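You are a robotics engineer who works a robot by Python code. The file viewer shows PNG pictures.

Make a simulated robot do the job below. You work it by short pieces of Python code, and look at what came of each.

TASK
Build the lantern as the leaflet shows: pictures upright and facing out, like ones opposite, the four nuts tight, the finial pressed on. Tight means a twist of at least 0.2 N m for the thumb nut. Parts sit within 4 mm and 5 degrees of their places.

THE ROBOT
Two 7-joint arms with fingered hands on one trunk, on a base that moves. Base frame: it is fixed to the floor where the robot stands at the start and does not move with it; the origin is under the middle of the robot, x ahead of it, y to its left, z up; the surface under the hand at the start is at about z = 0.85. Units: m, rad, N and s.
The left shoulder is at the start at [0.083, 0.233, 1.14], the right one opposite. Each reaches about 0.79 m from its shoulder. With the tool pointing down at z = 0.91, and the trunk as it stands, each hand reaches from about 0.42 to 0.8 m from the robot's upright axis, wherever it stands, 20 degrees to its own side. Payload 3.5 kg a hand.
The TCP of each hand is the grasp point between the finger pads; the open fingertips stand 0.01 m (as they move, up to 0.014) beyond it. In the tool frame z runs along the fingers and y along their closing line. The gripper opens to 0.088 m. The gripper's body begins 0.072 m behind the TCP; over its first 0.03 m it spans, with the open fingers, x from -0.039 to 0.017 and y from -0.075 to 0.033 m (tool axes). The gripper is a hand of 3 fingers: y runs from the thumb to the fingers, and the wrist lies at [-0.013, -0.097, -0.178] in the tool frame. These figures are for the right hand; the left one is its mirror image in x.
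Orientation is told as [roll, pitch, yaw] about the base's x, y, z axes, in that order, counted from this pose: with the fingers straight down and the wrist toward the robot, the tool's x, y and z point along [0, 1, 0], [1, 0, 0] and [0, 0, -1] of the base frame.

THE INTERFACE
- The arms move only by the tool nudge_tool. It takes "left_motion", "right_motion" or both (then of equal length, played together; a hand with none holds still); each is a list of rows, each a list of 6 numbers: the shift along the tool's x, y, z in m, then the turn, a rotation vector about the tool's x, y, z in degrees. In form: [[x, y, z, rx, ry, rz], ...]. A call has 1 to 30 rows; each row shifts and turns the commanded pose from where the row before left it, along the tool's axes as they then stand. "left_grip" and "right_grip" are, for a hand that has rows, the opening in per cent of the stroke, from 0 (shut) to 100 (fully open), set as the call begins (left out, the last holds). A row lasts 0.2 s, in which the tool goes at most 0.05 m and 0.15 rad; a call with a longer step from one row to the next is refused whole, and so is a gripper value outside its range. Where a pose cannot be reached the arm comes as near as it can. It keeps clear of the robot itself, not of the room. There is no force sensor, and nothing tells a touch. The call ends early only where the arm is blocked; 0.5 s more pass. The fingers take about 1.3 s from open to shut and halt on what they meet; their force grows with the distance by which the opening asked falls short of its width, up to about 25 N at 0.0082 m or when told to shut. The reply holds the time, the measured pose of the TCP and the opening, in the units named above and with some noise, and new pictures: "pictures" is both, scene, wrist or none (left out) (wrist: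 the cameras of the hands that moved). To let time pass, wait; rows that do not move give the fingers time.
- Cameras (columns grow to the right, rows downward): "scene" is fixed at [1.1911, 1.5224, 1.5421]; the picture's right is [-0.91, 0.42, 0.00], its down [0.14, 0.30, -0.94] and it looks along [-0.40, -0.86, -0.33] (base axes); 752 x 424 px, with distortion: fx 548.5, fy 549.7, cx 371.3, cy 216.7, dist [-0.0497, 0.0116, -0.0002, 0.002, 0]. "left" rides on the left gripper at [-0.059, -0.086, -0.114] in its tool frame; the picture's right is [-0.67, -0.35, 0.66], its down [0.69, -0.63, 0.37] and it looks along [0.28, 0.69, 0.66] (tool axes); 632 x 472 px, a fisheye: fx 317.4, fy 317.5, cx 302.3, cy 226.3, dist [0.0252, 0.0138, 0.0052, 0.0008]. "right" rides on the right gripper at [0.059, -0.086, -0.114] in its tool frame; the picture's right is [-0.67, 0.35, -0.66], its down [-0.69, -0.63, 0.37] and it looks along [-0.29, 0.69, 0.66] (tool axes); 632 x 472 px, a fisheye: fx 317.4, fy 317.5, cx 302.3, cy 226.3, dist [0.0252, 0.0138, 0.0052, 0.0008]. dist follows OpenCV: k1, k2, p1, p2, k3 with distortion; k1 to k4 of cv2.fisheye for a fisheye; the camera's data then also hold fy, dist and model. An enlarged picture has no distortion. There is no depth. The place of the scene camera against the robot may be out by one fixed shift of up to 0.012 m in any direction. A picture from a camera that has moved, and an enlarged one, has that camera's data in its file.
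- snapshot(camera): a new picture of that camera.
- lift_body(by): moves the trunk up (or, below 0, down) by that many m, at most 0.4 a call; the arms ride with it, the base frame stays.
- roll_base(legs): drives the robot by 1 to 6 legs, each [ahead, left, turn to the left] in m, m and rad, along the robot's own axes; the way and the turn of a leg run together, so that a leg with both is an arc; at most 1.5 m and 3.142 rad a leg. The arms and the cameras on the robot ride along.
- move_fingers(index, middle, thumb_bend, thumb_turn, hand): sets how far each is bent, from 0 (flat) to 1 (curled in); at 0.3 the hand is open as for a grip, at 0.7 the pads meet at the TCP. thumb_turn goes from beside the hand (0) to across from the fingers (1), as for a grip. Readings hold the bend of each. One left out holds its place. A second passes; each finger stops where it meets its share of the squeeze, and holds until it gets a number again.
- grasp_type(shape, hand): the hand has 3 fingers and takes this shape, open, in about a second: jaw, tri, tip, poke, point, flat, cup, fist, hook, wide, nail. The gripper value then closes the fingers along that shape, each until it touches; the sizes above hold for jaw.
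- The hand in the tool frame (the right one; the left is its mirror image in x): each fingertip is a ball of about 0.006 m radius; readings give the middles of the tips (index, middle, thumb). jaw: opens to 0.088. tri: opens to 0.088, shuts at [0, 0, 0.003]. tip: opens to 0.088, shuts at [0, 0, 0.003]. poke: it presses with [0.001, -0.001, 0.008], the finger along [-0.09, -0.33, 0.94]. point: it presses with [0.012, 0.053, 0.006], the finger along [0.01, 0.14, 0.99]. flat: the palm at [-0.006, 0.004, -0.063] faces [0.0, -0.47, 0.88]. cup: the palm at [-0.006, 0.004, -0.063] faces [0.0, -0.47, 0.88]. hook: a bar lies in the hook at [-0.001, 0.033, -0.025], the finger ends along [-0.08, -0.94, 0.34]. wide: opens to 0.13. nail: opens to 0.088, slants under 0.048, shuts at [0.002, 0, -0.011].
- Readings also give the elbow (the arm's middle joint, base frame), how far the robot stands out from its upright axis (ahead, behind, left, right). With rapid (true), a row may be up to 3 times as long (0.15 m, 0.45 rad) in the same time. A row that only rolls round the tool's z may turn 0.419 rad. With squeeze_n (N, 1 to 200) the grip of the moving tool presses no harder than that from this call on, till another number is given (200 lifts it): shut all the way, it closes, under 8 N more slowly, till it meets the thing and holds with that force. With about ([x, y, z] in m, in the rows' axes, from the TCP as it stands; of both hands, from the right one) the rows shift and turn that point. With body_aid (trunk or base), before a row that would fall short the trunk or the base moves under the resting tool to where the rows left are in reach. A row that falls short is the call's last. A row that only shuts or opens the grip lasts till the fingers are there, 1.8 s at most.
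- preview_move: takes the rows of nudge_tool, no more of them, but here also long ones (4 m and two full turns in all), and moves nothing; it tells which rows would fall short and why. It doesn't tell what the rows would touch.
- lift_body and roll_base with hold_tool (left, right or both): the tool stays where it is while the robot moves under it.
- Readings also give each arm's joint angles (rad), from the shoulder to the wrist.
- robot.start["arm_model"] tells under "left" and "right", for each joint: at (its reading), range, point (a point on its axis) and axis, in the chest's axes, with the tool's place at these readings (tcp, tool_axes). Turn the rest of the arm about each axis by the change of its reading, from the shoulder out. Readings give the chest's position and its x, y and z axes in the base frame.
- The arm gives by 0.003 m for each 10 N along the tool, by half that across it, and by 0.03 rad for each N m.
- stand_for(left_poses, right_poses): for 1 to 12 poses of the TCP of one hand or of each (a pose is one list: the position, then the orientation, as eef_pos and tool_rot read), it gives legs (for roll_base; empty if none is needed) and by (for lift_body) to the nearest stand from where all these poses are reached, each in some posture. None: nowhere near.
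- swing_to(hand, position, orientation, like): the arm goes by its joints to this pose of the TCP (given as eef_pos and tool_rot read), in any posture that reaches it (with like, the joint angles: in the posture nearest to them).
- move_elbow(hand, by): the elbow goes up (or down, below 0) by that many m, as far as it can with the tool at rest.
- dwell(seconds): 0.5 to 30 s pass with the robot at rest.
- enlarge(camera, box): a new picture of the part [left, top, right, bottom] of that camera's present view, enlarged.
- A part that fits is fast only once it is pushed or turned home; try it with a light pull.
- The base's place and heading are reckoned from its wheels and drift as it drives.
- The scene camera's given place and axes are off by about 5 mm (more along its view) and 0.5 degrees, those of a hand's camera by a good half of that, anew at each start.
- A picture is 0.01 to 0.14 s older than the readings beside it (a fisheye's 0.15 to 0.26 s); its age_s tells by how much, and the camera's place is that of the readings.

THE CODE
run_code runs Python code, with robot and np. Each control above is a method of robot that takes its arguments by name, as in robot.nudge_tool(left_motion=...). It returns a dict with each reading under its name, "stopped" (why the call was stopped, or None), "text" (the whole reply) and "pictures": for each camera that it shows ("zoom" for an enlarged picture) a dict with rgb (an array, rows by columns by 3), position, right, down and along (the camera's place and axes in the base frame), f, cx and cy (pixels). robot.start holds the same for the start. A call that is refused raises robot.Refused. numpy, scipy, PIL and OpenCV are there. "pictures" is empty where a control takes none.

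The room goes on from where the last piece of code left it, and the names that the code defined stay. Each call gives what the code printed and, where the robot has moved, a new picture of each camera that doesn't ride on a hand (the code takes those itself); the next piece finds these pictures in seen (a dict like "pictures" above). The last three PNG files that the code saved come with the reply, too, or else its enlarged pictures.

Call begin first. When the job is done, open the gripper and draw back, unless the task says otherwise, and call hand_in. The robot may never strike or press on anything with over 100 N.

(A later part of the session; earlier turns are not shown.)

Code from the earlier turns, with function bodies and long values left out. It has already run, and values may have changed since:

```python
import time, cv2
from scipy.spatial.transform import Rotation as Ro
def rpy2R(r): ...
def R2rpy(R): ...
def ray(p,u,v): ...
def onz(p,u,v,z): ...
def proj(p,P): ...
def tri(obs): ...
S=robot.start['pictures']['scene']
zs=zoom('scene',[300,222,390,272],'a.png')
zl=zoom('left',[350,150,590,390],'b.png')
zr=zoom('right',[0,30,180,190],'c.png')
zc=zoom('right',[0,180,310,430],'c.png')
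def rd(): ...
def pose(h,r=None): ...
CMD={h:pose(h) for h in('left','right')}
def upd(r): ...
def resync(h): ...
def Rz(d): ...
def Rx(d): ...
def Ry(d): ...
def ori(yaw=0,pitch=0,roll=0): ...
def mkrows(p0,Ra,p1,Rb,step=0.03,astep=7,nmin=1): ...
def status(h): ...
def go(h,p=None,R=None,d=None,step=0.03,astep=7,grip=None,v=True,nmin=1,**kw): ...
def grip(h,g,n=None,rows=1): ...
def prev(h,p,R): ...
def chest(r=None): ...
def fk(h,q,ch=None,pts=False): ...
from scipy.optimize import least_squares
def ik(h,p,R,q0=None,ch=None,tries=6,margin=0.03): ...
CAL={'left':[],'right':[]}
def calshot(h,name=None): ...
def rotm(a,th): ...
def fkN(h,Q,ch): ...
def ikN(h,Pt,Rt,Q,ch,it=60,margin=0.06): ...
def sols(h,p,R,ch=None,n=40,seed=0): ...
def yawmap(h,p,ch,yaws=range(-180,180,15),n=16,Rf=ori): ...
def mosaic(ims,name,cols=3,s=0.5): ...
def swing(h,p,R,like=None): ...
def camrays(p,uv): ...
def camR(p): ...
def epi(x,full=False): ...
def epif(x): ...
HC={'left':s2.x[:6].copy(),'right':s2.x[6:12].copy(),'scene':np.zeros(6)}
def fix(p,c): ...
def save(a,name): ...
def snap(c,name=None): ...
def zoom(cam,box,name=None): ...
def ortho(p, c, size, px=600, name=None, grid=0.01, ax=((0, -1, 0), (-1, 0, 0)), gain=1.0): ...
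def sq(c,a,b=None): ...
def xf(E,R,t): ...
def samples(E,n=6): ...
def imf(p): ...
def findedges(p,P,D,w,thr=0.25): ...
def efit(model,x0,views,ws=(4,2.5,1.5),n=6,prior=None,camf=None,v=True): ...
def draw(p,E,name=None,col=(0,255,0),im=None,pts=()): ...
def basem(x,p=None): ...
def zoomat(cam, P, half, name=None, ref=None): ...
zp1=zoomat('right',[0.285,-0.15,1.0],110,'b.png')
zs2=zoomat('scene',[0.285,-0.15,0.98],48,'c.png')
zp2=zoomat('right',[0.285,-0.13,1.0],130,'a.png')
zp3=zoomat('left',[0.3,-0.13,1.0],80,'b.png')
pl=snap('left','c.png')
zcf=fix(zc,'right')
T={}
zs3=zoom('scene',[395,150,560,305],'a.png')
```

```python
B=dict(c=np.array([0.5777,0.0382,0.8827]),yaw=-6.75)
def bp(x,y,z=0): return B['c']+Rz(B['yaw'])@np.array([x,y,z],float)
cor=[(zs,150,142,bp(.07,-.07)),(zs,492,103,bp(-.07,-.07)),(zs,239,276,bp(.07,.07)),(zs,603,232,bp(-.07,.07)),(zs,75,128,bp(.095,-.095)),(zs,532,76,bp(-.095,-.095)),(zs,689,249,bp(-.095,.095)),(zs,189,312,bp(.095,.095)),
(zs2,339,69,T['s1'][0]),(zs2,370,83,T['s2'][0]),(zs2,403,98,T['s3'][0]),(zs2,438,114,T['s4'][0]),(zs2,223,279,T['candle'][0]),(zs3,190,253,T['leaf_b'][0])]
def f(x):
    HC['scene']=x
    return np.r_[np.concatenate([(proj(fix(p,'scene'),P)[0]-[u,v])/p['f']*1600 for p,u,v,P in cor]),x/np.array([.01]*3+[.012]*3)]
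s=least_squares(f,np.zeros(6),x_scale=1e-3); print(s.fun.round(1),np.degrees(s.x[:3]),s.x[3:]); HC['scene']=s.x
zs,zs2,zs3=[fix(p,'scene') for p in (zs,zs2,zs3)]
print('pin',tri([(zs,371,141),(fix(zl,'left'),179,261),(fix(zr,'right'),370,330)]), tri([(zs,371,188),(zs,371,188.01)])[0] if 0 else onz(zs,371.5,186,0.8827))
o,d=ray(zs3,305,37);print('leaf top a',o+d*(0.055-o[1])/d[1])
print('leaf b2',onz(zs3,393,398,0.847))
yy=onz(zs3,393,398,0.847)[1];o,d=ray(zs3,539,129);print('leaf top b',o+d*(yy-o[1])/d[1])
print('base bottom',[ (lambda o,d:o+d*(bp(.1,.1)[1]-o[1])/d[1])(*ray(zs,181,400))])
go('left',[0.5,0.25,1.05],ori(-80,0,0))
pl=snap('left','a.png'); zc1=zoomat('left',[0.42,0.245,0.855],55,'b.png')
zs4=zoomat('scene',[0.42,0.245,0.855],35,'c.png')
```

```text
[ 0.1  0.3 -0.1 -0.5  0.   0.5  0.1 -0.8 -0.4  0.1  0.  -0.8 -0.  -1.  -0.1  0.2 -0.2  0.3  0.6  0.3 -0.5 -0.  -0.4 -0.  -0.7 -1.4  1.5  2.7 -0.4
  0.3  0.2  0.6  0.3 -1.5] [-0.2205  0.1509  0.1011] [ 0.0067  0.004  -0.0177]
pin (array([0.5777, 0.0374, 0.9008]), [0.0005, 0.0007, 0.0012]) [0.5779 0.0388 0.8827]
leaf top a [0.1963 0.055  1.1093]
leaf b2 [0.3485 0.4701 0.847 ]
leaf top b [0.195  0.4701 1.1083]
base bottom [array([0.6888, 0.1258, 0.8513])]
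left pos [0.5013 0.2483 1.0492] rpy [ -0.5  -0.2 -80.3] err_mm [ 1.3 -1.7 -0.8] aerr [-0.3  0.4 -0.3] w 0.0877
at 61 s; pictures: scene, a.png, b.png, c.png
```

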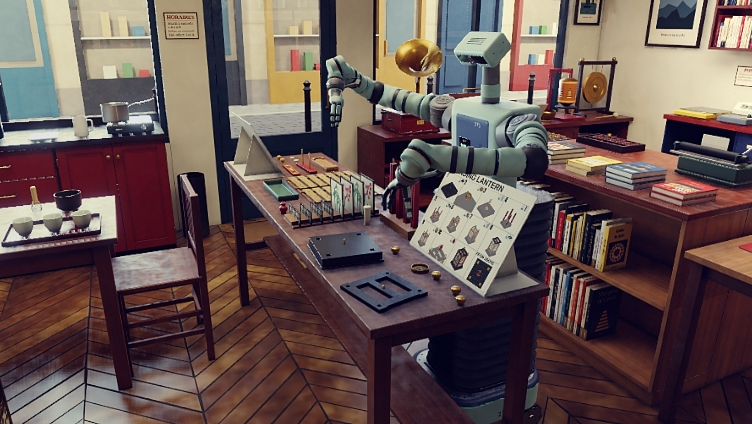

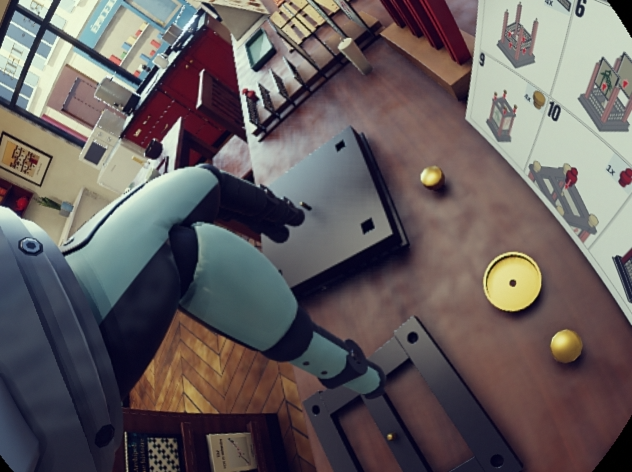

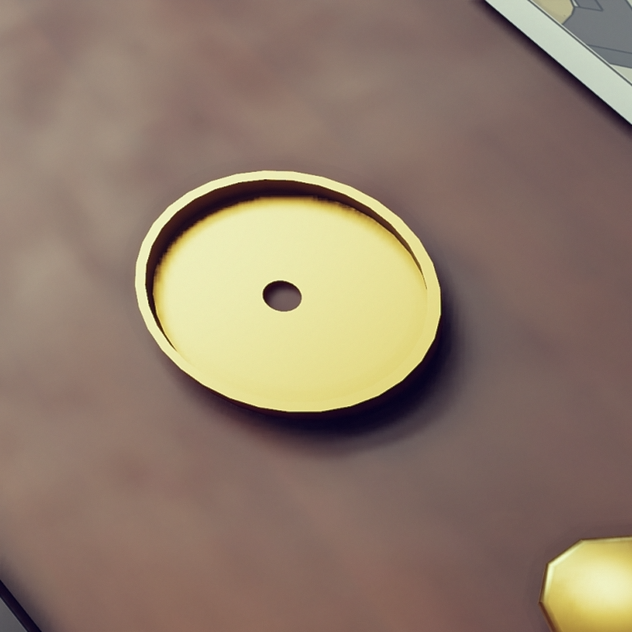

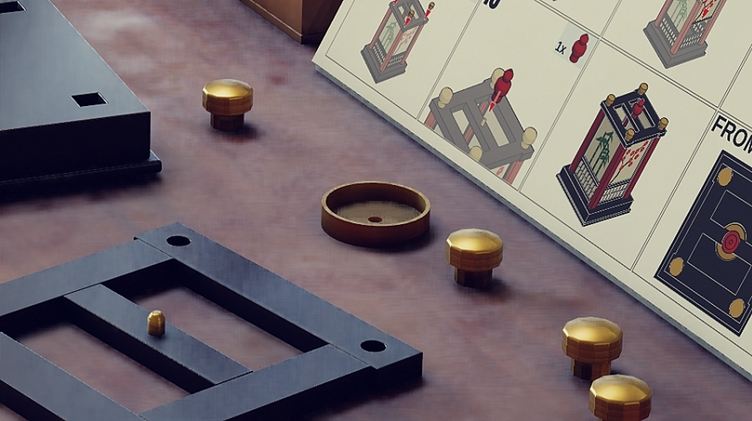

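```python
def circ(c,r,n=16,a0=0,a1=360):
    t=np.radians(np.linspace(a0,a1,n+1)); k=1/np.cos((t[1]-t[0])/2*0.8); P=np.array(c)+np.c_[np.cos(t),np.sin(t),0*t]*r*k
    return [(P[i],P[i+1]) for i in range(n)]
print('hole',tri([(zc1,282,296),(zs4,375,219)]),'rim',tri([(zc1,288,291),(zs4,376,203)]))
c=tri([(zc1,288,291),(zs4,376,203)])[0]
cupm=lambda x,p=None: circ(x[:3],x[3],24)
xc=efit(cupm,[*c,0.027],[zc1,zs4],ws=(6,3,2),n=2)
print('cup bottom',[(lambda o,d:o+d*np.linalg.norm(xc[:2]-o[:2]-xc[3]*d[:2]/np.linalg.norm(d[:2]))/np.linalg.norm(d[:2]))(*ray(zs4,376,246))])
print('hole dia',np.linalg.norm(onz(zc1,263,294,0.85)-onz(zc1,302,298,0.85)),'pin dia',16/zs['f']*np.linalg.norm(zs['position']-B['c']))
for u,v in((228,90),(474,240),(592,329),(620,387)): print('nut',onz(zs4,u,v,0.868), 52/zs4['f']*np.linalg.norm(zs4['position']-onz(zs4,u,v,0.868)))
print('nut1',tri([(zs4,228,88),(pl,432,177)]),'nut2',tri([(zs4,474,238),(pl,566,346)]))
def segd(P,a,b):
    t=np.clip((P-a)@(b-a)/((b-a)@(b-a)),0,1); return np.linalg.norm(P-(a+t[:,None]*(b-a)),axis=1)
OBS={}
OBS['leaf']=np.array([[0.348-0.153*s,y,0.847+0.262*s] for s in np.linspace(0,1,16) for y in np.linspace(0.055,0.47,22)])
OBS['posts']=np.array([[0.294,y,z] for y in(-0.175,-0.119,-0.064,-0.009) for z in np.linspace(0.88,1.086,12)])
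OBS['panels']=np.array([[x,y,z] for x in (0.34,0.38,0.425,0.47) for y in np.linspace(-0.37,-0.24,6) for z in (0.9,0.95,0.99)])
def caps(h,q,ch=None):
    p,R,J=fk(h,q,ch,True); P=[j[1] for j in J]; s=1 if h=='right' else -1
    T=lambda x,y,z:p+R@np.array([s*x,y,z])
    return {'upper':(P[2],P[3],0.062),'fore':(P[3],P[5],0.052),'wrist':(P[5],T(-0.013,-0.097,-0.178),0.048),'hand':(T(-0.013,-0.097,-0.178),T(-0.011,-0.03,-0.10),0.042),'cam':(T(0.059,-0.086,-0.114),T(0.05,-0.10,-0.135),0.025)}
def clear(h,q,ch=None):
    out={}
    for k,P in OBS.items():
        d={n:segd(P,a,b).min()-r for n,(a,b,r) in caps(h,q,ch).items()}; n=min(d,key=d.get); out[k]=(n,round(float(d[n]),3))
    return out
q=rd()['left_joint angles'];print(clear('left',q),rd()['left_elbow'],[j[1] for j in fk('left',q,None,True)[2]])
mosaic([draw(zc1,cupm(xc)),draw(zs4,cupm(xc))],'a.png',2,0.8)
ps=snap('scene');save(draw(ps,[(a,b) for a,b,r in caps('left',q).values()]),'b.png')
zz=zoomat('scene',[0.45,0.35,1.15],60); save(draw(zz,[(a,b) for a,b,r in caps('left',q).values()]),'b.png')
```

```text
hole (array([0.4192, 0.2467, 0.8492]), [0.0007, 0.0007]) rim (array([0.4187, 0.248 , 0.8583]), [0.0015, 0.0015])
fit [0.4194 0.248  0.8583 0.0259] n 81 med 0.51
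cup bottom [array([0.4329, 0.2701, 0.8472])]
hole dia 0.007036113178780319 pin dia 0.0061362135022297315
nut [0.4294 0.106  0.868 ] 0.027798703227041022
nut [0.4097 0.3223 0.868 ] 0.02524403988182979
nut [0.4112 0.4258 0.868 ] 0.024009190509283664
nut [0.4314 0.478  0.868 ] 0.02324441365294089
nut1 (array([0.4276, 0.1047, 0.8677]), [0.0012, 0.0012]) nut2 (array([0.4079, 0.3206, 0.868 ]), [0.0006, 0.0006])
{'leaf': ('upper', 0.049), 'posts': ('hand', 0.323), 'panels': ('hand', 0.506)} [0.2367, 0.4727, 1.221] [array([0.0291, 0.1741, 1.224 ]), array([0.0476, 0.2382, 1.2334]), array([0.0969, 0.3137, 1.2279]), array([0.2361, 0.4742, 1.2169]), array([0.3291, 0.4507, 1.2197]), array([0.4944, 0.3487, 1.2295]), array([0.4998, 0.3159, 1.1857])]
at 61 s; pictures: a.png, b.png
```

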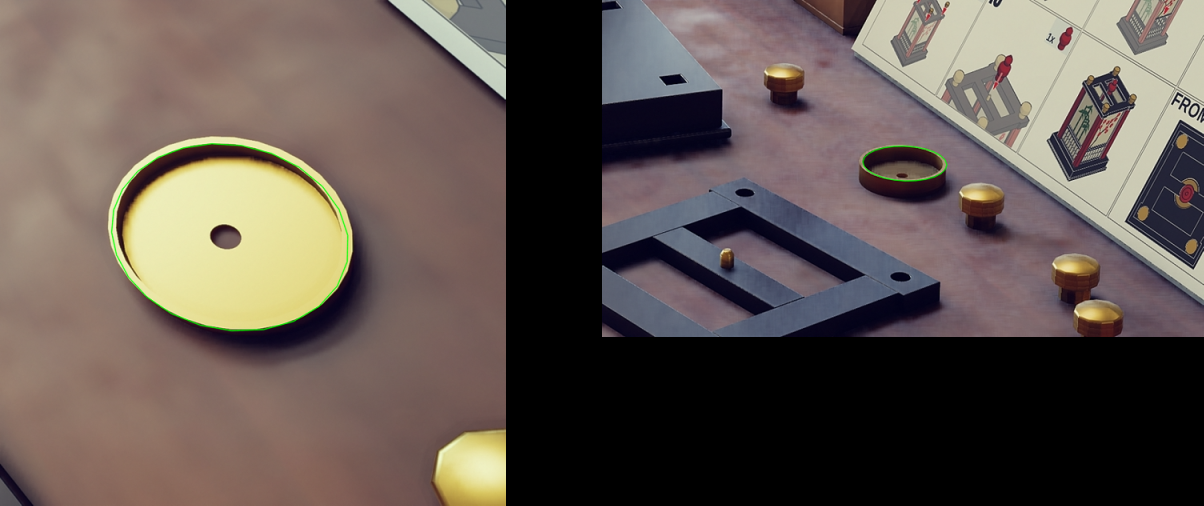

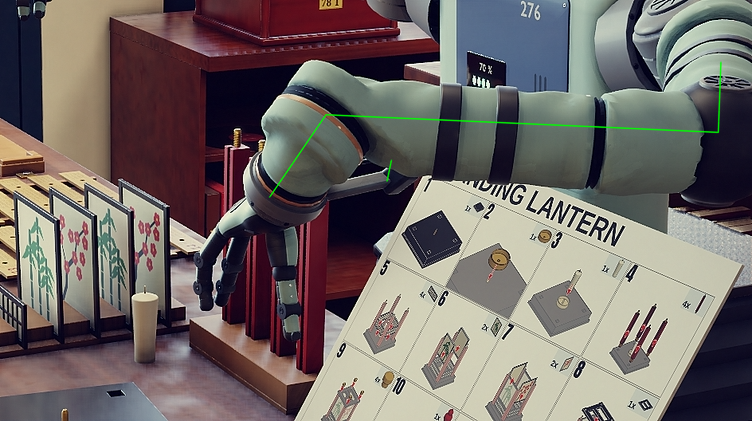

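```python
def caps(h,q,ch=None):
    p,R,J=fk(h,q,ch,True); P=[j[1] for j in J]; s=1 if h=='right' else -1
    T=lambda x,y,z:p+R@np.array([s*x,y,z])
    return {'upper':(P[2],P[3],0.055),'fore':(P[3],P[5],0.05),'wrist':(P[5],T(-0.013,-0.097,-0.178),0.042),'hand':(T(-0.013,-0.097,-0.178),T(-0.011,-0.03,-0.10),0.04),'cam':(T(0.059,-0.086,-0.114),T(0.05,-0.10,-0.135),0.025)}
def showsols(h,p,R,ch=None,n=60,top=8,key='leaf'):
    Q,P=sols(h,np.array(p),R,ch,n); q0=np.array(rd()[h+'_joint angles'])
    o=np.argsort(np.abs(Q-q0).sum(1))[:top*3]
    o=sorted(o,key=lambda i:P[i,3,2])[::3]
    for i in o: print('  ',Q[i].round(2),'elb',P[i,3].round(2),clear(h,Q[i],ch)[key])
for yaw in(-90,-45,0):
    print(yaw); showsols('left',[0.419,0.248,0.856],ori(yaw),top=5)
    print(' at pin'); showsols('left',[0.578,0.038,0.892],ori(yaw),top=4)
```

```text
-90
   [ 0.42  0.09  0.39  1.6   1.91 -2.8  -0.31] elb [0.17 0.27 0.95] ('fore', -0.044)
   [ 0.4   0.17  0.3   1.6   1.87 -2.63 -0.39] elb [0.16 0.29 0.95] ('fore', -0.048)
   [ 0.36  0.39  0.07  1.6   1.87 -2.26 -0.51] elb [0.15 0.35 0.97] ('fore', -0.042)
   [ 1.33 -0.34  1.9   1.62  1.3   2.52 -0.53] elb [0.29 0.11 1.11] ('upper', -0.011)
   [ 1.21  1.2  -1.73  1.62 -0.96  0.74  1.44] elb [0.24 0.47 1.21] ('cam', 0.047)
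 at pin
   [ 1.1  -0.01  0.19  0.62  1.17 -1.8  -0.85] elb [0.31 0.19 1.09] ('upper', -0.021)
   [ 1.12 -0.06  0.37  0.62  1.02 -1.84 -0.88] elb [0.31 0.18 1.09] ('upper', -0.021)
   [ 1.1   0.1  -0.16  0.62  1.46 -1.69 -0.81] elb [0.31 0.21 1.09] ('upper', -0.017)
   [ 1.26  0.34 -1.11  0.63  2.26 -1.3  -0.91] elb [0.33 0.25 1.14] ('upper', 0.016)
-45
   [ 0.19  0.08  0.27  1.91  1.25 -2.   -0.17] elb [0.1  0.27 0.93] ('fore', -0.039)
   [ 0.39 -0.3   0.68  1.92  1.05 -2.28 -0.42] elb [0.14 0.16 0.95] ('fore', -0.042)
   [ 0.41 -0.32  0.71  1.92  1.04 -2.29 -0.44] elb [0.14 0.16 0.95] ('fore', -0.041)
   [ 1.34  1.28 -1.97  1.93  0.62 -0.24  0.99] elb [0.23 0.48 1.24] ('cam', 0.01)
   [ 1.5   1.22 -2.2   1.93  0.03 -0.19  1.64] elb [0.25 0.46 1.26] ('cam', 0.01)
 at pin
   [ 0.78 -0.06 -0.01  1.21  0.8  -1.56 -0.05] elb [0.25 0.19 1.01] ('upper', -0.048)
   [ 0.79 -0.2   0.19  1.21  0.65 -1.61 -0.17] elb [0.24 0.16 1.01] ('upper', -0.044)
   [ 0.8  -0.25  0.28  1.21  0.59 -1.62 -0.22] elb [0.24 0.14 1.02] ('upper', -0.041)
   [ 1.78  0.42 -2.34  1.22  2.75 -0.1  -0.43] elb [0.35 0.24 1.27] ('upper', 0.099)
0
   [ 0.06  0.11  0.01  2.07  0.6  -1.7   0.57] elb [0.06 0.27 0.92] ('fore', -0.041)
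   [ 0.13 -0.31  0.32  2.08  0.43 -1.7   0.13] elb [0.07 0.16 0.94] ('fore', -0.046)
   [ 0.14 -0.34  0.34  2.08  0.42 -1.7   0.09] elb [0.07 0.15 0.94] ('fore', -0.045)
   [ 0.35  0.98 -0.71  2.09  0.76 -1.4   1.43] elb [0.13 0.47 1.06] ('fore', -0.044)
   [ 1.47  1.13 -2.14  2.1   0.51 -1.03  2.33] elb [0.27 0.44 1.25] ('fore', 0.023)
 at pin
   [ 0.73 -0.1  -0.23  1.29  0.3  -1.59  0.94] elb [0.23 0.18 1.  ] ('fore', -0.042)
   [ 0.71 -0.31  0.05  1.29  0.04 -1.51  0.69] elb [0.21 0.13 1.  ] ('fore', -0.041)
   [ 0.82  0.14 -0.55  1.3   0.58 -1.61  1.22] elb [0.26 0.23 1.02] ('upper', -0.053)
   [ 1.4   0.49 -1.58  1.32  1.11 -1.19  1.79] elb [0.34 0.28 1.18] ('upper', 0.044)
at 61 s; pictures: none, as the robot has not moved
```

```python
go('left',[0.5,0.25,1.12])
r=upd(robot.move_elbow(hand='left',by=0.08)); print(r['stopped'],r['left_elbow'],r['left_joint angles'],status('left'))
FT={}
for sh in('jaw','tri','tip','nail'):
    upd(robot.grasp_type(shape=sh,hand='left')); print(sh)
    for g in(80,62,45,30,20,8,0):
        r=upd(robot.nudge_tool(left_motion=[[0]*6],left_grip=g)); FT[sh,g]=np.array(r['left_fingertips']); print('  ',g,r['left_grip_width'],(FT[sh,g]*1000).round(1).tolist(),r['left_bend'])
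        if g==20: 
            zz=zoomat('scene',pose('left')[0]+[0,0,0.04],36); FT[sh,'im']=zz['rgb'][:,170:580]; FT[sh,'im2']=snap('left')['rgb']
mosaic([FT[s,'im'] for s in('jaw','tri','tip','nail')],'a.png',4,0.8)
mosaic([FT[s,'im2'] for s in('jaw','tri','tip','nail')],'b.png',2,0.8)
upd(robot.grasp_type(shape='jaw',hand='left'));
```

```text
left pos [0.4995 0.2494 1.1194] rpy [ -0.2   0.  -80.3] err_mm [-0.5 -0.6 -0.6] aerr [-0.   0.2 -0.3] w 0.0877
None [0.2333, 0.4605, 1.3276] [1.691, 1.342, -1.606, 1.55, 2.779, -1.262, -0.721] left pos [0.499  0.249  1.1202] rpy [ -0.2  -0.1 -80.3] err_mm [-1.  -1.   0.2] aerr [-0.2  0.2 -0.3] w 0.0877
jaw
   80 0.0723 [[-5.0, 39.5, 3.3], [8.4, 40.8, 3.5], [0.6, -41.6, 2.8]] [0.38, 0.38, 0.37, 0.98]
   62 0.0482 [[-4.9, 30.4, 2.8], [8.7, 32.1, 3.2], [0.5, -29.1, 3.4]] [0.48, 0.46, 0.48, 1.0]
   45 0.0389 [[-5.0, 24.8, 4.5], [8.6, 25.4, 3.2], [-0.1, -25.5, 2.4]] [0.52, 0.52, 0.52, 1.0]
   30 0.0273 [[-5.1, 17.8, 3.0], [8.4, 19.2, 2.7], [0.1, -19.0, 3.0]] [0.6, 0.58, 0.57, 1.0]
   20 0.0166 [[-5.4, 9.0, 2.0], [9.1, 12.6, 2.8], [-0.3, -8.7, 0.9]] [0.69, 0.64, 0.64, 1.0]
   8 0.0078 [[-5.1, 9.2, 3.0], [9.2, 8.9, 3.2], [-0.3, -7.1, 1.3]] [0.69, 0.68, 0.67, 1.0]
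   0 0.0002 [[-4.7, 2.0, 2.3], [10.0, 2.0, 2.6], [1.5, 1.0, 0.7]] [0.71, 0.71, 0.7, 1.0]
tri
   80 0.0697 [[-7.5, 41.7, 2.5], [7.8, 41.5, 3.2], [-0.7, -42.1, 1.8]] [0.38, 0.38, 0.39, 0.98]
   62 0.0551 [[-8.0, 32.8, 2.9], [7.9, 34.7, 3.4], [0.0, -33.9, 1.8]] [0.45, 0.44, 0.45, 0.99]
   45 0.0384 [[-8.3, 24.7, 3.8], [8.1, 24.6, 2.9], [0.6, -24.7, 2.9]] [0.53, 0.52, 0.53, 1.0]
   30 0.0245 [[-6.9, 19.1, 4.4], [8.8, 19.0, 3.1], [-0.3, -19.1, 2.2]] [0.58, 0.58, 0.59, 1.0]
   20 0.019 [[-6.9, 12.1, 3.4], [7.1, 14.3, 2.4], [-0.5, -12.0, 0.8]] [0.65, 0.63, 0.62, 1.0]
   8 0.0048 [[-6.4, 9.2, 4.2], [6.9, 8.7, 2.8], [0.6, -9.5, 2.4]] [0.66, 0.67, 0.68, 1.0]
   0 0.0 [[-7.0, 0.1, 3.1], [7.1, 1.0, 3.9], [0.2, -0.6, 0.9]] [0.71, 0.72, 0.7, 1.0]
tip
   80 0.0697 [[-0.2, 40.0, 4.1], [8.1, -3.0, -40.3], [0.4, -40.5, 3.3]] [0.38, 0.93, 0.38, 0.99]
   62 0.0546 [[-0.2, 33.5, 4.4], [7.4, -3.2, -40.2], [-0.5, -33.1, 2.7]] [0.45, 0.93, 0.45, 1.0]
   45 0.0397 [[-0.1, 25.4, 3.1], [7.3, -2.7, -39.4], [0.8, -25.8, 1.7]] [0.53, 0.93, 0.52, 1.0]
   30 0.0252 [[-0.1, 18.9, 1.8], [7.0, -3.4, -39.3], [-0.3, -18.7, 1.6]] [0.58, 0.93, 0.6, 1.0]
   20 0.0169 [[-0.4, 13.7, 2.6], [7.0, -3.4, -39.3], [-0.5, -13.9, 2.4]] [0.62, 0.93, 0.63, 1.0]
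   8 0.0087 [[-2.6, 2.4, 0.9], [6.7, -3.0, -42.3], [-0.8, -5.7, -0.2]] [0.72, 0.95, 0.65, 1.0]
   0 0.0001 [[-2.3, 3.6, 2.7], [6.7, -3.0, -42.3], [2.8, -2.6, 1.5]] [0.71, 0.94, 0.7, 1.0]
nail
   80 0.071 [[-0.6, 40.8, 2.1], [7.0, -3.4, -39.6], [0.5, -41.2, 2.1]] [0.38, 0.93, 0.39, 0.99]
   62 0.0559 [[-0.8, 26.3, -6.8], [6.8, -2.4, -42.1], [0.1, -27.9, -5.7]] [0.57, 0.94, 0.37, 1.0]
   45 0.0396 [[-1.4, 26.1, -10.7], [6.8, -2.6, -39.6], [-0.1, -26.0, -11.2]] [0.6, 0.93, 0.4, 1.0]
   30 0.0259 [[-2.1, 18.4, -10.4], [6.8, -3.9, -38.2], [-1.3, -19.7, -12.3]] [0.7, 0.93, 0.5, 1.0]
   20 0.0177 [[-2.4, 13.9, -10.8], [7.0, -2.9, -40.5], [-2.3, -15.2, -12.0]] [0.72, 0.93, 0.5, 1.0]
   8 0.0066 [[-3.3, 8.3, -10.0], [7.1, -3.1, -38.4], [-1.8, -10.0, -11.2]] [0.74, 0.93, 0.5, 1.0]
   0 0.0002 [[-3.0, 2.8, -10.9], [6.5, -3.0, -41.7], [-0.9, -3.9, -12.8]] [0.76, 0.94, 0.56, 1.0]
at 100 s; pictures: scene, a.png, b.png
```

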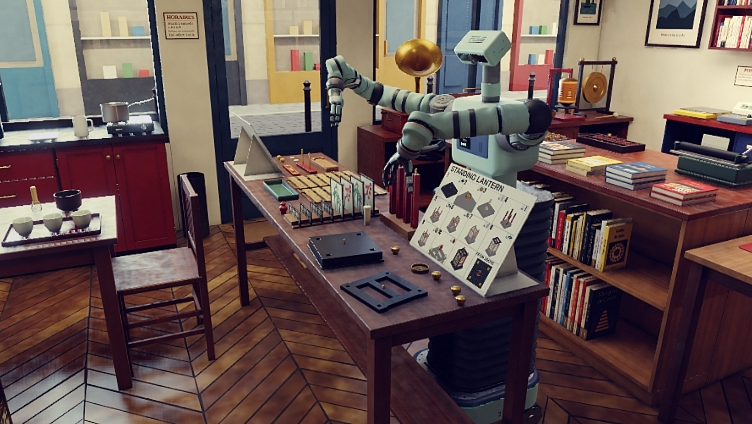

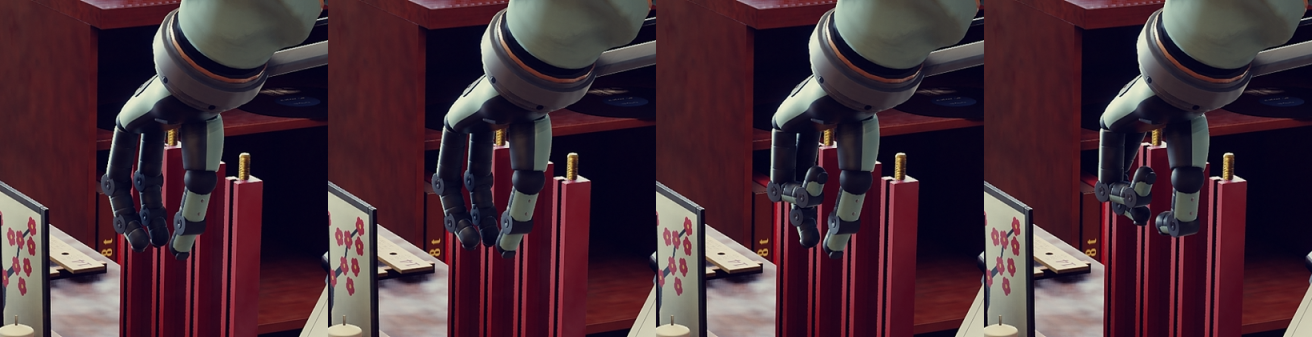

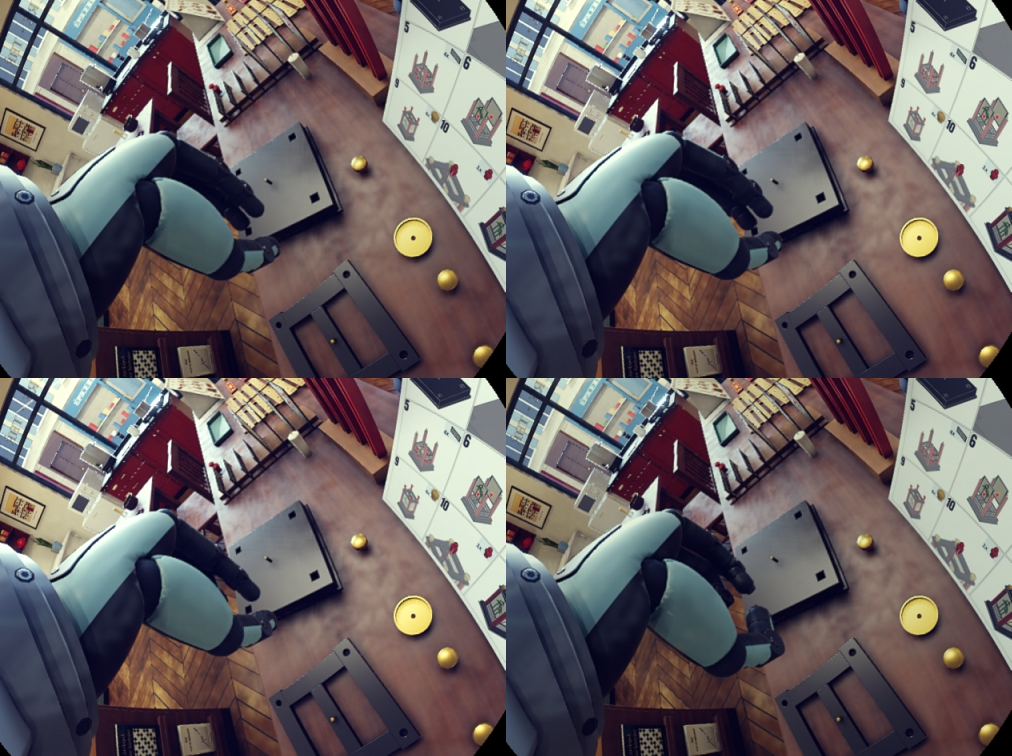

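```python
def minclear(h):
    c=clear(h,rd()[h+'_joint angles']); k=min(c,key=lambda k:c[k][1]); return k,c[k]
def gosafe(h,p,R=None,chunk=0.04,lim=0.03,v=False,**kw):
    p0,Ra=CMD[h]; p=np.array(p,float); Rb=Ra if R is None else R
    rv=Ro.from_matrix(Ra.T@Rb).as_rotvec(); n=int(max(1,np.ceil(np.linalg.norm(p-p0)/chunk),np.ceil(np.degrees(np.linalg.norm(rv))/15)))
    for i in range(1,n+1):
        if not go(h,p0+(p-p0)*i/n,Ra@Ro.from_rotvec(rv*i/n).as_matrix(),v=False,step=0.025,**kw): return False
        k,(part,d)=minclear(h)
        if v: print(i,k,part,d,rd()[h+'_elbow'],rd()[h+'_joint angles'])
        if d<lim+0.025 and part in('upper','fore'):
            r=upd(robot.move_elbow(hand=h,by=0.05)); k,(part,d)=minclear(h)
            if v: print('  elbow up',k,part,d,r[h+'_elbow'],r['stopped'])
        if d<lim: print('CLEARANCE',k,part,d,status(h)); return False
    print(status(h),minclear(h)); return True
def fine(h,p,R=None,n=3,tol=0.0004,v=True,**kw):
    for i in range(n):
        pm,Rm=pose(h); d=np.array(p)-pm
        dR=np.eye(3) if R is None else R@Rm.T
        if np.linalg.norm(d)<tol and Ro.from_matrix(dR).magnitude()<0.005: break
        if Ro.from_matrix(dR).magnitude()<0.004: dR=np.eye(3)
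        if not go(h,CMD[h][0]+d,dR@CMD[h][1],v=False,**kw): break
    if v: print('fine',i,((pose(h)[0]-p)*1000).round(1),status(h))
upd(robot.grasp_type(shape='tri',hand='left')); grip('left',85)
gosafe('left',[0.4194,0.248,0.92],ori(-80),v=True)
fine('left',[0.4194,0.248,0.92],ori(-80))
pl=snap('left','a.png'); zz=zoomat('scene',[0.35,0.35,1.05],90,'b.png')
```

```text
left pos [0.4985 0.2499 1.1208] rpy [ -0.4  -0.1 -80.3] err_mm [-1.5 -0.1  0.8] aerr [-0.2  0.4 -0.3] w 0.0748 [0.36, 0.36, 0.36, 0.98]
1 leaf upper 0.127 [0.223, 0.4739, 1.3123] [1.576, 1.37, -1.548, 1.632, 2.69, -1.178, -0.742]
2 leaf upper 0.122 [0.2148, 0.4793, 1.3039] [1.501, 1.389, -1.548, 1.698, 2.625, -1.084, -0.784]
3 leaf upper 0.114 [0.2157, 0.4813, 1.2852] [1.426, 1.388, -1.55, 1.74, 2.562, -0.997, -0.826]
4 leaf upper 0.108 [0.2127, 0.4876, 1.2739] [1.377, 1.388, -1.59, 1.785, 2.51, -0.89, -0.88]
5 leaf fore 0.09 [0.213, 0.49, 1.2604] [1.297, 1.375, -1.593, 1.808, 2.447, -0.806, -0.923]
6 leaf cam 0.065 [0.209, 0.4901, 1.2472] [1.216, 1.358, -1.599, 1.822, 2.384, -0.724, -0.965]
left pos [0.4173 0.2489 0.92  ] rpy [ -0.4  -0.1 -80.3] err_mm [-2.1  0.9  0. ] aerr [-0.2  0.4 -0.3] w 0.0763 ('leaf', ('cam', 0.065))
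fine 2 [-1.3 -0.1 -0.7] left pos [0.4181 0.2479 0.9193] rpy [ -0.1   0.1 -80.4] err_mm [-2.2  1.  -0.2] aerr [ 0.  -0.1 -0.3] w 0.0763
at 109 s; pictures: scene, a.png, b.png
```

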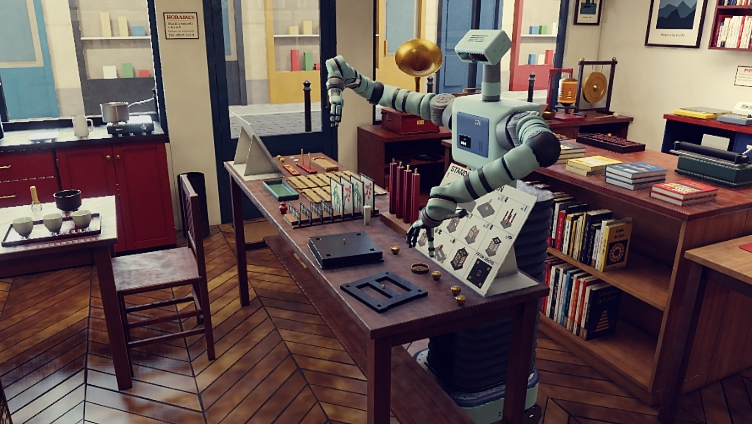

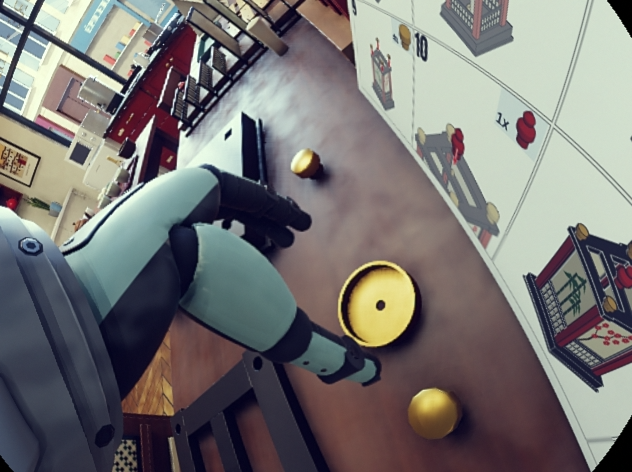

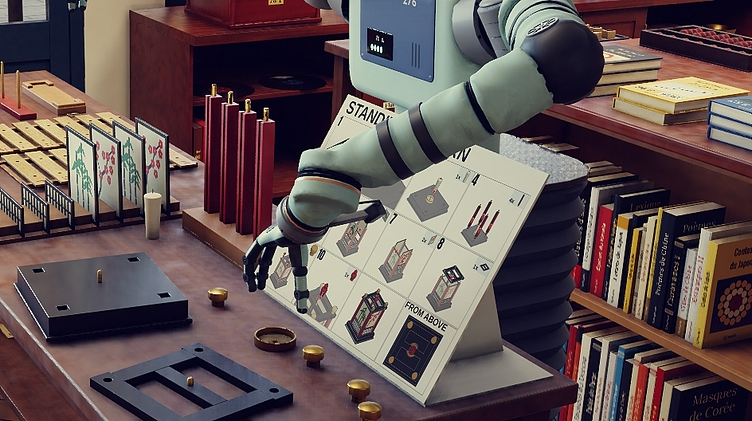

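```python
print(efit(lambda x,p=None:circ([x[0],x[1],0.8583],x[2],24),[0.4194,0.248,0.027],[pl],ws=(3,2),n=2), onz(pl,380,305,0.849))
gosafe('left',[0.4205,0.2475,0.87],v=True,lim=0.02,chunk=0.02)
fine('left',[0.4194,0.2478,0.859],ori(-80))
pl=snap('left','a.png'); zz=zoomat('scene',[0.42,0.25,0.88],36,'b.png'); print(rd()['left_fingertips'])
```

```text
fit [0.4169 0.2473 0.0261] n 38 med 0.5
[0.4169 0.2473 0.0261] [0.4167 0.2453 0.849 ]
1 leaf cam 0.059 [0.2186, 0.4873, 1.2396] [1.216, 1.318, -1.644, 1.784, 2.395, -0.679, -1.023]
2 leaf cam 0.052 [0.2215, 0.4858, 1.2305] [1.176, 1.288, -1.634, 1.747, 2.393, -0.667, -1.056]
3 leaf cam 0.044 [0.224, 0.4781, 1.2179] [1.14, 1.26, -1.625, 1.717, 2.382, -0.648, -1.082]
left pos [0.4197 0.2494 0.8705] rpy [ -0.1   0.  -80.4] err_mm [-0.8  1.9  0.5] aerr [-0.1 -0.1 -0.3] w 0.0763 ('leaf', ('cam', 0.044))
fine 2 [-0.3  1.7  1.2] left pos [0.4191 0.2495 0.8602] rpy [ -0.2  -0.2 -79.9] err_mm [-1.7  1.7  1.6] aerr [-0.4  0.3 -0.1] w 0.0768
[[-0.0066, 0.0435, 0.0038], [0.0065, 0.0448, 0.0041], [0.0001, -0.0437, 0.0026]]
at 112 s; pictures: scene, a.png, b.png
```

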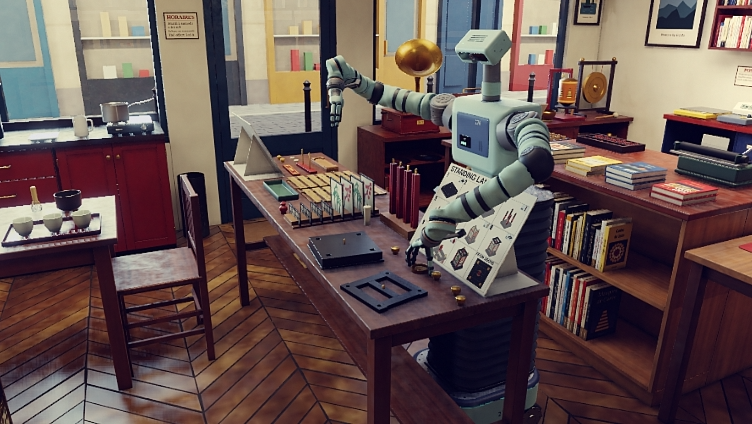

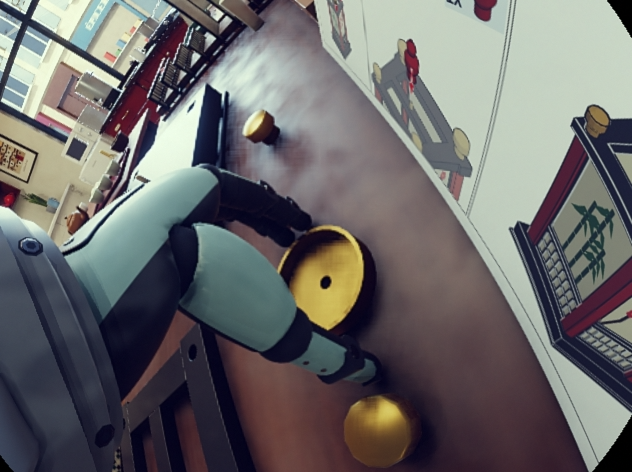

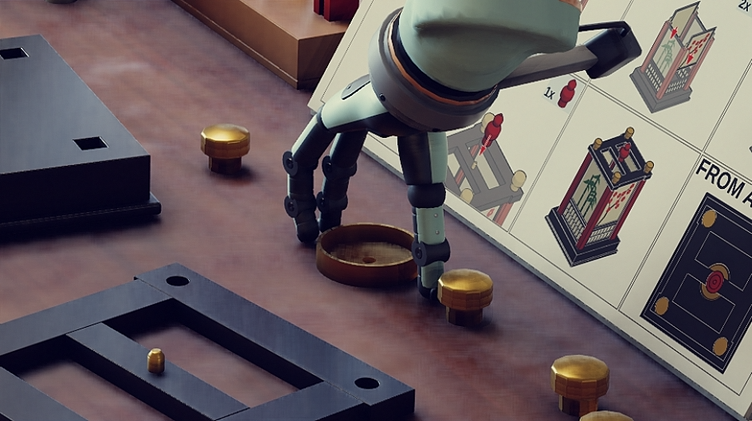

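```python
hp=onz(pl,325,282,0.849); print(hp)
d=np.r_[hp[:2]-pose('left')[0][:2],-0.002]; print(d)
go('left',d=d,nmin=2)
grip('left',0,n=10); print(rd()['left_fingertips'])
pl=snap('left','a.png')
go('left',d=[0,0,0.03],step=0.008)
pl=snap('left','b.png'); zz=zoomat('scene',[0.42,0.25,0.9],36,'c.png'); print(rd()['left_fingertips'])
```

```text
[0.4201 0.2441 0.849 ]
[ 0.001  -0.0054 -0.002 ]
left pos [0.4198 0.2445 0.86  ] rpy [  0.4  -0.2 -79.9] err_mm [-2.   2.1  3.4] aerr [-0.4 -0.2 -0.1] w 0.0743
left pos [0.4208 0.2418 0.8587] rpy [  0.4  -0.3 -79.9] err_mm [-1.  -0.6  2.1] aerr [-0.5 -0.3 -0.1] w 0.0645 [0.42, 0.41, 0.4, 0.99]
[[-0.0075, 0.0359, 0.004], [0.0072, 0.038, 0.0033], [0.0003, -0.0382, 0.0023]]
left pos [0.4212 0.2432 0.8857] rpy [  0.2   0.  -79.9] err_mm [-0.6  0.8 -0.9] aerr [-0.2  0.  -0.1] w 0.0468
[[-0.0066, 0.0301, 0.0038], [0.0069, 0.0202, 0.0029], [0.0001, -0.0336, 0.0036]]
at 117 s; pictures: scene, a.png, b.png, c.png
```

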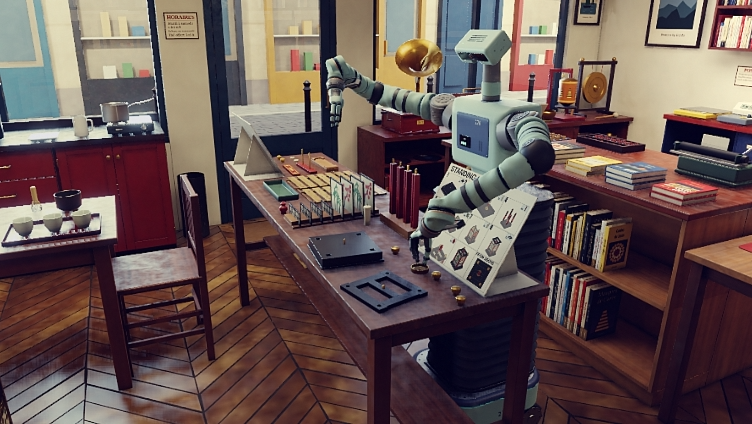

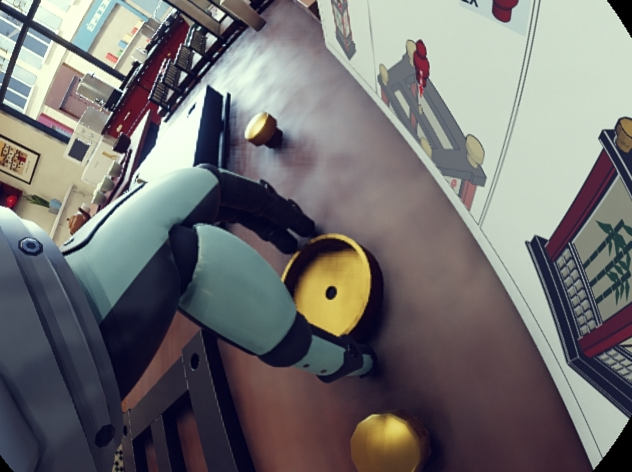

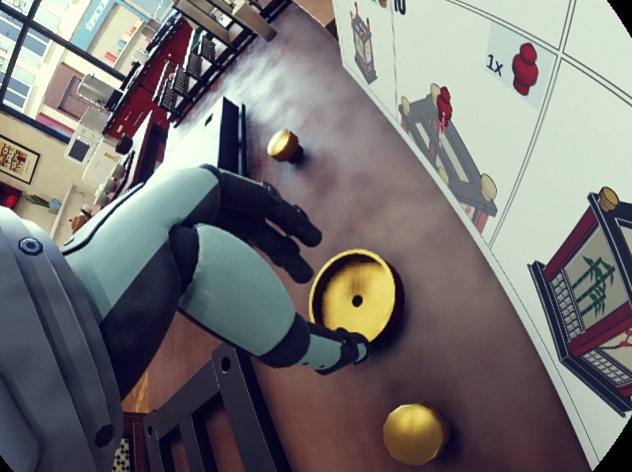

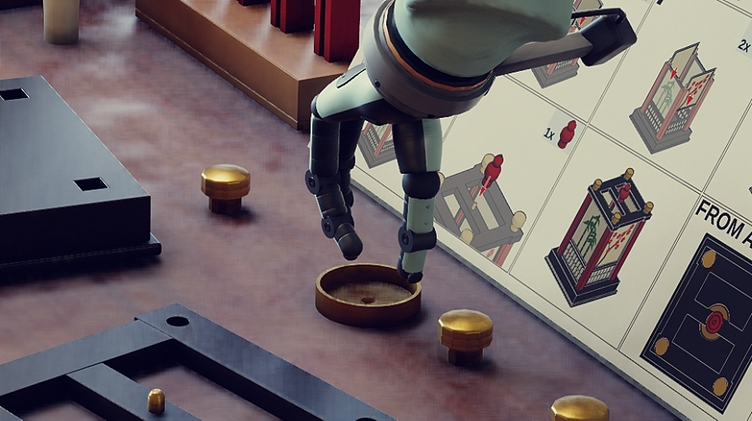

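```python
grip('left',85)
# shift cameras up by 3 mm
for h in('left','right'):
    p=CAL[h][0]; HC[h][3:]+=camR(p).T@np.array([0,0,0.003])
HC['scene'][3:]+=camR(S).T@np.array([0,0,0.003]); B['c'][2]+=0.003
for k in OBS: OBS[k][:,2]+=0.003
for d in ([0,0,0],[0,0,0],[1,0,0],[1,0,0],[1,0,0],[-1,0,0],[-1,0,0],[-1,0,0],[0,1,0],[0,1,0],[0,-1,0],[0,-1,0],[0,0,-1],[0,0,-1],[0,0,1],[0,0,1]):
    go('left',d=np.array(d)*0.001,v=False); a=pose('left')[0]; t=rd()['t']; upd(robot.dwell(seconds=0.5)); b=pose('left')[0]
    print(d,t,((a-CMD['left'][0])*1000).round(1),((b-CMD['left'][0])*1000).round(1),(b*1000).round(1),rd()['left_tool_rot'],rd()['left_elbow'])
```

```text
left pos [0.4212 0.2432 0.8855] rpy [  0.2   0.  -79.9] err_mm [-0.6  0.8 -1.1] aerr [-0.2  0.  -0.1] w 0.0761 [0.36, 0.36, 0.35, 0.98]
[0, 0, 0] 118.9 [-0.6  0.8 -1.1] [-0.6  0.8 -1.1] [421.2 243.2 885.5] [0.003, 0.0, -1.395] [0.2241, 0.4836, 1.2294]
[0, 0, 0] 119.7 [-0.5  0.8 -1.1] [-0.6  0.8 -1.1] [421.2 243.2 885.5] [0.003, 0.0, -1.395] [0.2241, 0.4836, 1.2294]
[1, 0, 0] 120.8 [-0.9  0.5 -0.6] [-0.9  0.5 -0.5] [421.9 242.9 886.1] [0.003, 0.0, -1.395] [0.2255, 0.4812, 1.2314]
[1, 0, 0] 121.8 [-1.1 -0.3 -1.6] [-1.1 -0.4 -1.6] [422.7 242.  885. ] [0.003, 0.0, -1.395] [0.2255, 0.4812, 1.2314]
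[1, 0, 0] 122.9 [-0.5 -0.9 -0.9] [-0.6 -1.  -0.9] [424.2 241.4 885.7] [0.003, 0.0, -1.395] [0.2253, 0.4805, 1.2272]
[-1, 0, 0] 123.8 [-0.3  1.1 -1.3] [-0.3  1.2 -1.3] [423.5 243.6 885.3] [0.003, 0.0, -1.395] [0.2256, 0.4807, 1.2274]
[-1, 0, 0] 124.8 [-2.2  1.1 -0.3] [-2.1  1.1 -0.3] [420.7 243.5 886.3] [0.003, 0.0, -1.395] [0.2248, 0.4827, 1.2348]
[-1, 0, 0] 125.8 [-0.5  0.3 -0.6] [-0.6  0.3 -0.6] [421.2 242.7 886. ] [0.003, 0.0, -1.395] [0.2234, 0.4807, 1.2323]
[0, 1, 0] 126.9 [-1.3  1.8 -1.8] [-1.2  1.9 -1.6] [420.6 245.3 885. ] [0.003, 0.0, -1.395] [0.2235, 0.4844, 1.2301]
[0, 1, 0] 128.1 [-1.3  1.5  0. ] [-1.6  1.  -0.4] [420.2 245.4 886.2] [0.003, 0.0, -1.395] [0.2246, 0.479, 1.2297]
[0, -1, 0] 129.2 [-1.9  0.5 -1.2] [-1.9  0.5 -1.2] [419.9 243.9 885.4] [0.003, 0.0, -1.395] [0.2246, 0.479, 1.2297]
[0, -1, 0] 130.1 [-1.1  1.2  0.5] [-1.2  1.2  0.5] [420.6 243.6 887.1] [0.003, 0.0, -1.395] [0.2212, 0.4835, 1.2304]
[0, 0, -1] 131.0 [-1.5  0.9  1. ] [-1.5  0.8  1. ] [420.3 243.2 886.6] [0.003, 0.0, -1.395] [0.2228, 0.482, 1.2287]
[0, 0, -1] 132.1 [-2.2 -0.  -2.3] [-2.2 -0.  -2.2] [419.6 242.4 882.4] [0.003, 0.0, -1.395] [0.2251, 0.4833, 1.2269]
[0, 0, 1] 133.1 [-0.7  1.5 -1.4] [-0.7  1.4 -1.5] [421.1 243.8 884.1] [0.003, 0.0, -1.395] [0.2235, 0.4808, 1.2301]
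[0, 0, 1] 134.1 [-0.9  1.  -2. ] [-1.   1.5  0.2] [420.8 243.9 886.8] [0.003, 0.0, -1.395] [0.2231, 0.4808, 1.2296]
at 135 s; pictures: scene
```

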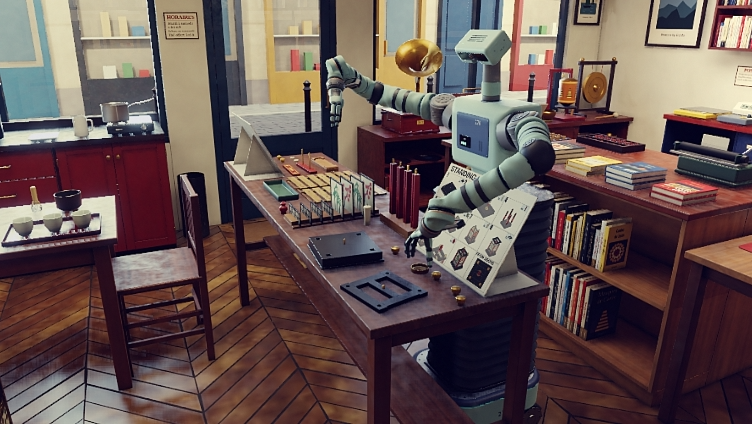

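```python
def handeye(h):
    # nominal camera pose in tool frame, averaged from the calibration shots
    Rs=[];ts=[]
    for p in CAL[h]:
        t,R=p['pose']; Rs.append(R.T@camR(p)); ts.append(R.T@(np.array(p['position'])-t))
    return Ro.from_matrix(Rs).mean().as_matrix(),np.mean(ts,0),np.std(ts,0)
HE={h:handeye(h) for h in('left','right')}; print(HE)
def atpose(p,t,R):
    h=p['cam']; q=dict(p); q['raw']=(R@HE[h][0],t+R@HE[h][1]); q['pose']=(t,R); return fix(q,h)
for d in ([0,0,0],[1,0,0],[1,0,0],[1,0,0],[-1,0,0],[-1,0,0],[-1,0,0],[0,1,0],[0,1,0],[0,-1,0],[0,-1,0],[0,0,-1],[0,0,-1],[0,0,1],[0,0,1],[.5,0,0],[.5,0,0],[-.5,0,0],[-.5,0,0]):
    go('left',d=np.array(d)*0.001,v=False)
    p=zoom('left',[317,260,397,340]); o=[]
    for q in (p,atpose(p,*CMD['left'])):
        g=ortho(q,[0.419,0.246,0.852],0.024,96).astype(float).sum(2); m=g<(g.min()+np.median(g))/2
        n,lab,st,cen=cv2.connectedComponentsWithStats(m.astype(np.uint8)); k=1+np.argmin(np.linalg.norm(cen[1:]-48,axis=1))
        o.append((np.array([0.419-(cen[k][1]-48)*0.00025,0.246-(cen[k][0]-48)*0.00025])*1000).round(1))
    print(d,'by reading',o[0],'by cmd',o[1])
```

```text
{'left': (array([[-0.6698,  0.6853,  0.2859],
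       [-0.3478, -0.6297,  0.6946],
       [ 0.656 ,  0.3658,  0.6602]]), array([-0.0584, -0.0857, -0.1131]), array([0.0007, 0.0012, 0.0013])), 'right': (array([[-0.6696, -0.6852, -0.2865],
       [ 0.3477, -0.6301,  0.6943],
       [-0.6563,  0.3653,  0.6602]]), array([ 0.0589, -0.0852, -0.1132]), array([0.0009, 0.0016, 0.0017]))}
[0, 0, 0] by reading [419.9 245.1] by cmd [421.1 244. ]
[1, 0, 0] by reading [419.9 245.2] by cmd [422.  244.1]
[1, 0, 0] by reading [420.1 245.7] by cmd [423.  244.1]
[1, 0, 0] by reading [421.1 245.6] by cmd [422.2 244. ]
[-1, 0, 0] by reading [419.9 244.7] by cmd [420.5 243.1]
[-1, 0, 0] by reading [418.6 244.7] by cmd [420.  243.4]
[-1, 0, 0] by reading [418.9 244.5] by cmd [420.9 242.4]
[0, 1, 0] by reading [418.9 245.4] by cmd [420.9 244.1]
[0, 1, 0] by reading [420.3 245.7] by cmd [421.4 243.6]
[0, -1, 0] by reading [420.2 244.6] by cmd [421.4 242.2]
[0, -1, 0] by reading [421.6 243.3] by cmd [421.3 242.5]
[0, 0, -1] by reading [418.6 246.6] by cmd [420.7 243.7]
[0, 0, -1] by reading [418.6 246. ] by cmd [420.6 243.7]
[0, 0, 1] by reading [419.4 246.4] by cmd [421.7 243.5]
[0, 0, 1] by reading [420.7 244.8] by cmd [421.7 242.8]
[0.5, 0, 0] by reading [419.3 245.4] by cmd [421.2 243.8]
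[0.5, 0, 0] by reading [419.  246.3] by cmd [421.7 244.4]
[-0.5, 0, 0] by reading [419.  245.6] by cmd [421.3 243.7]
[-0.5, 0, 0] by reading [419.1 245.5] by cmd [420.9 243.7]
at 143 s; pictures: scene, 313_zoom.png, 315_zoom.png, 317_zoom.png
```

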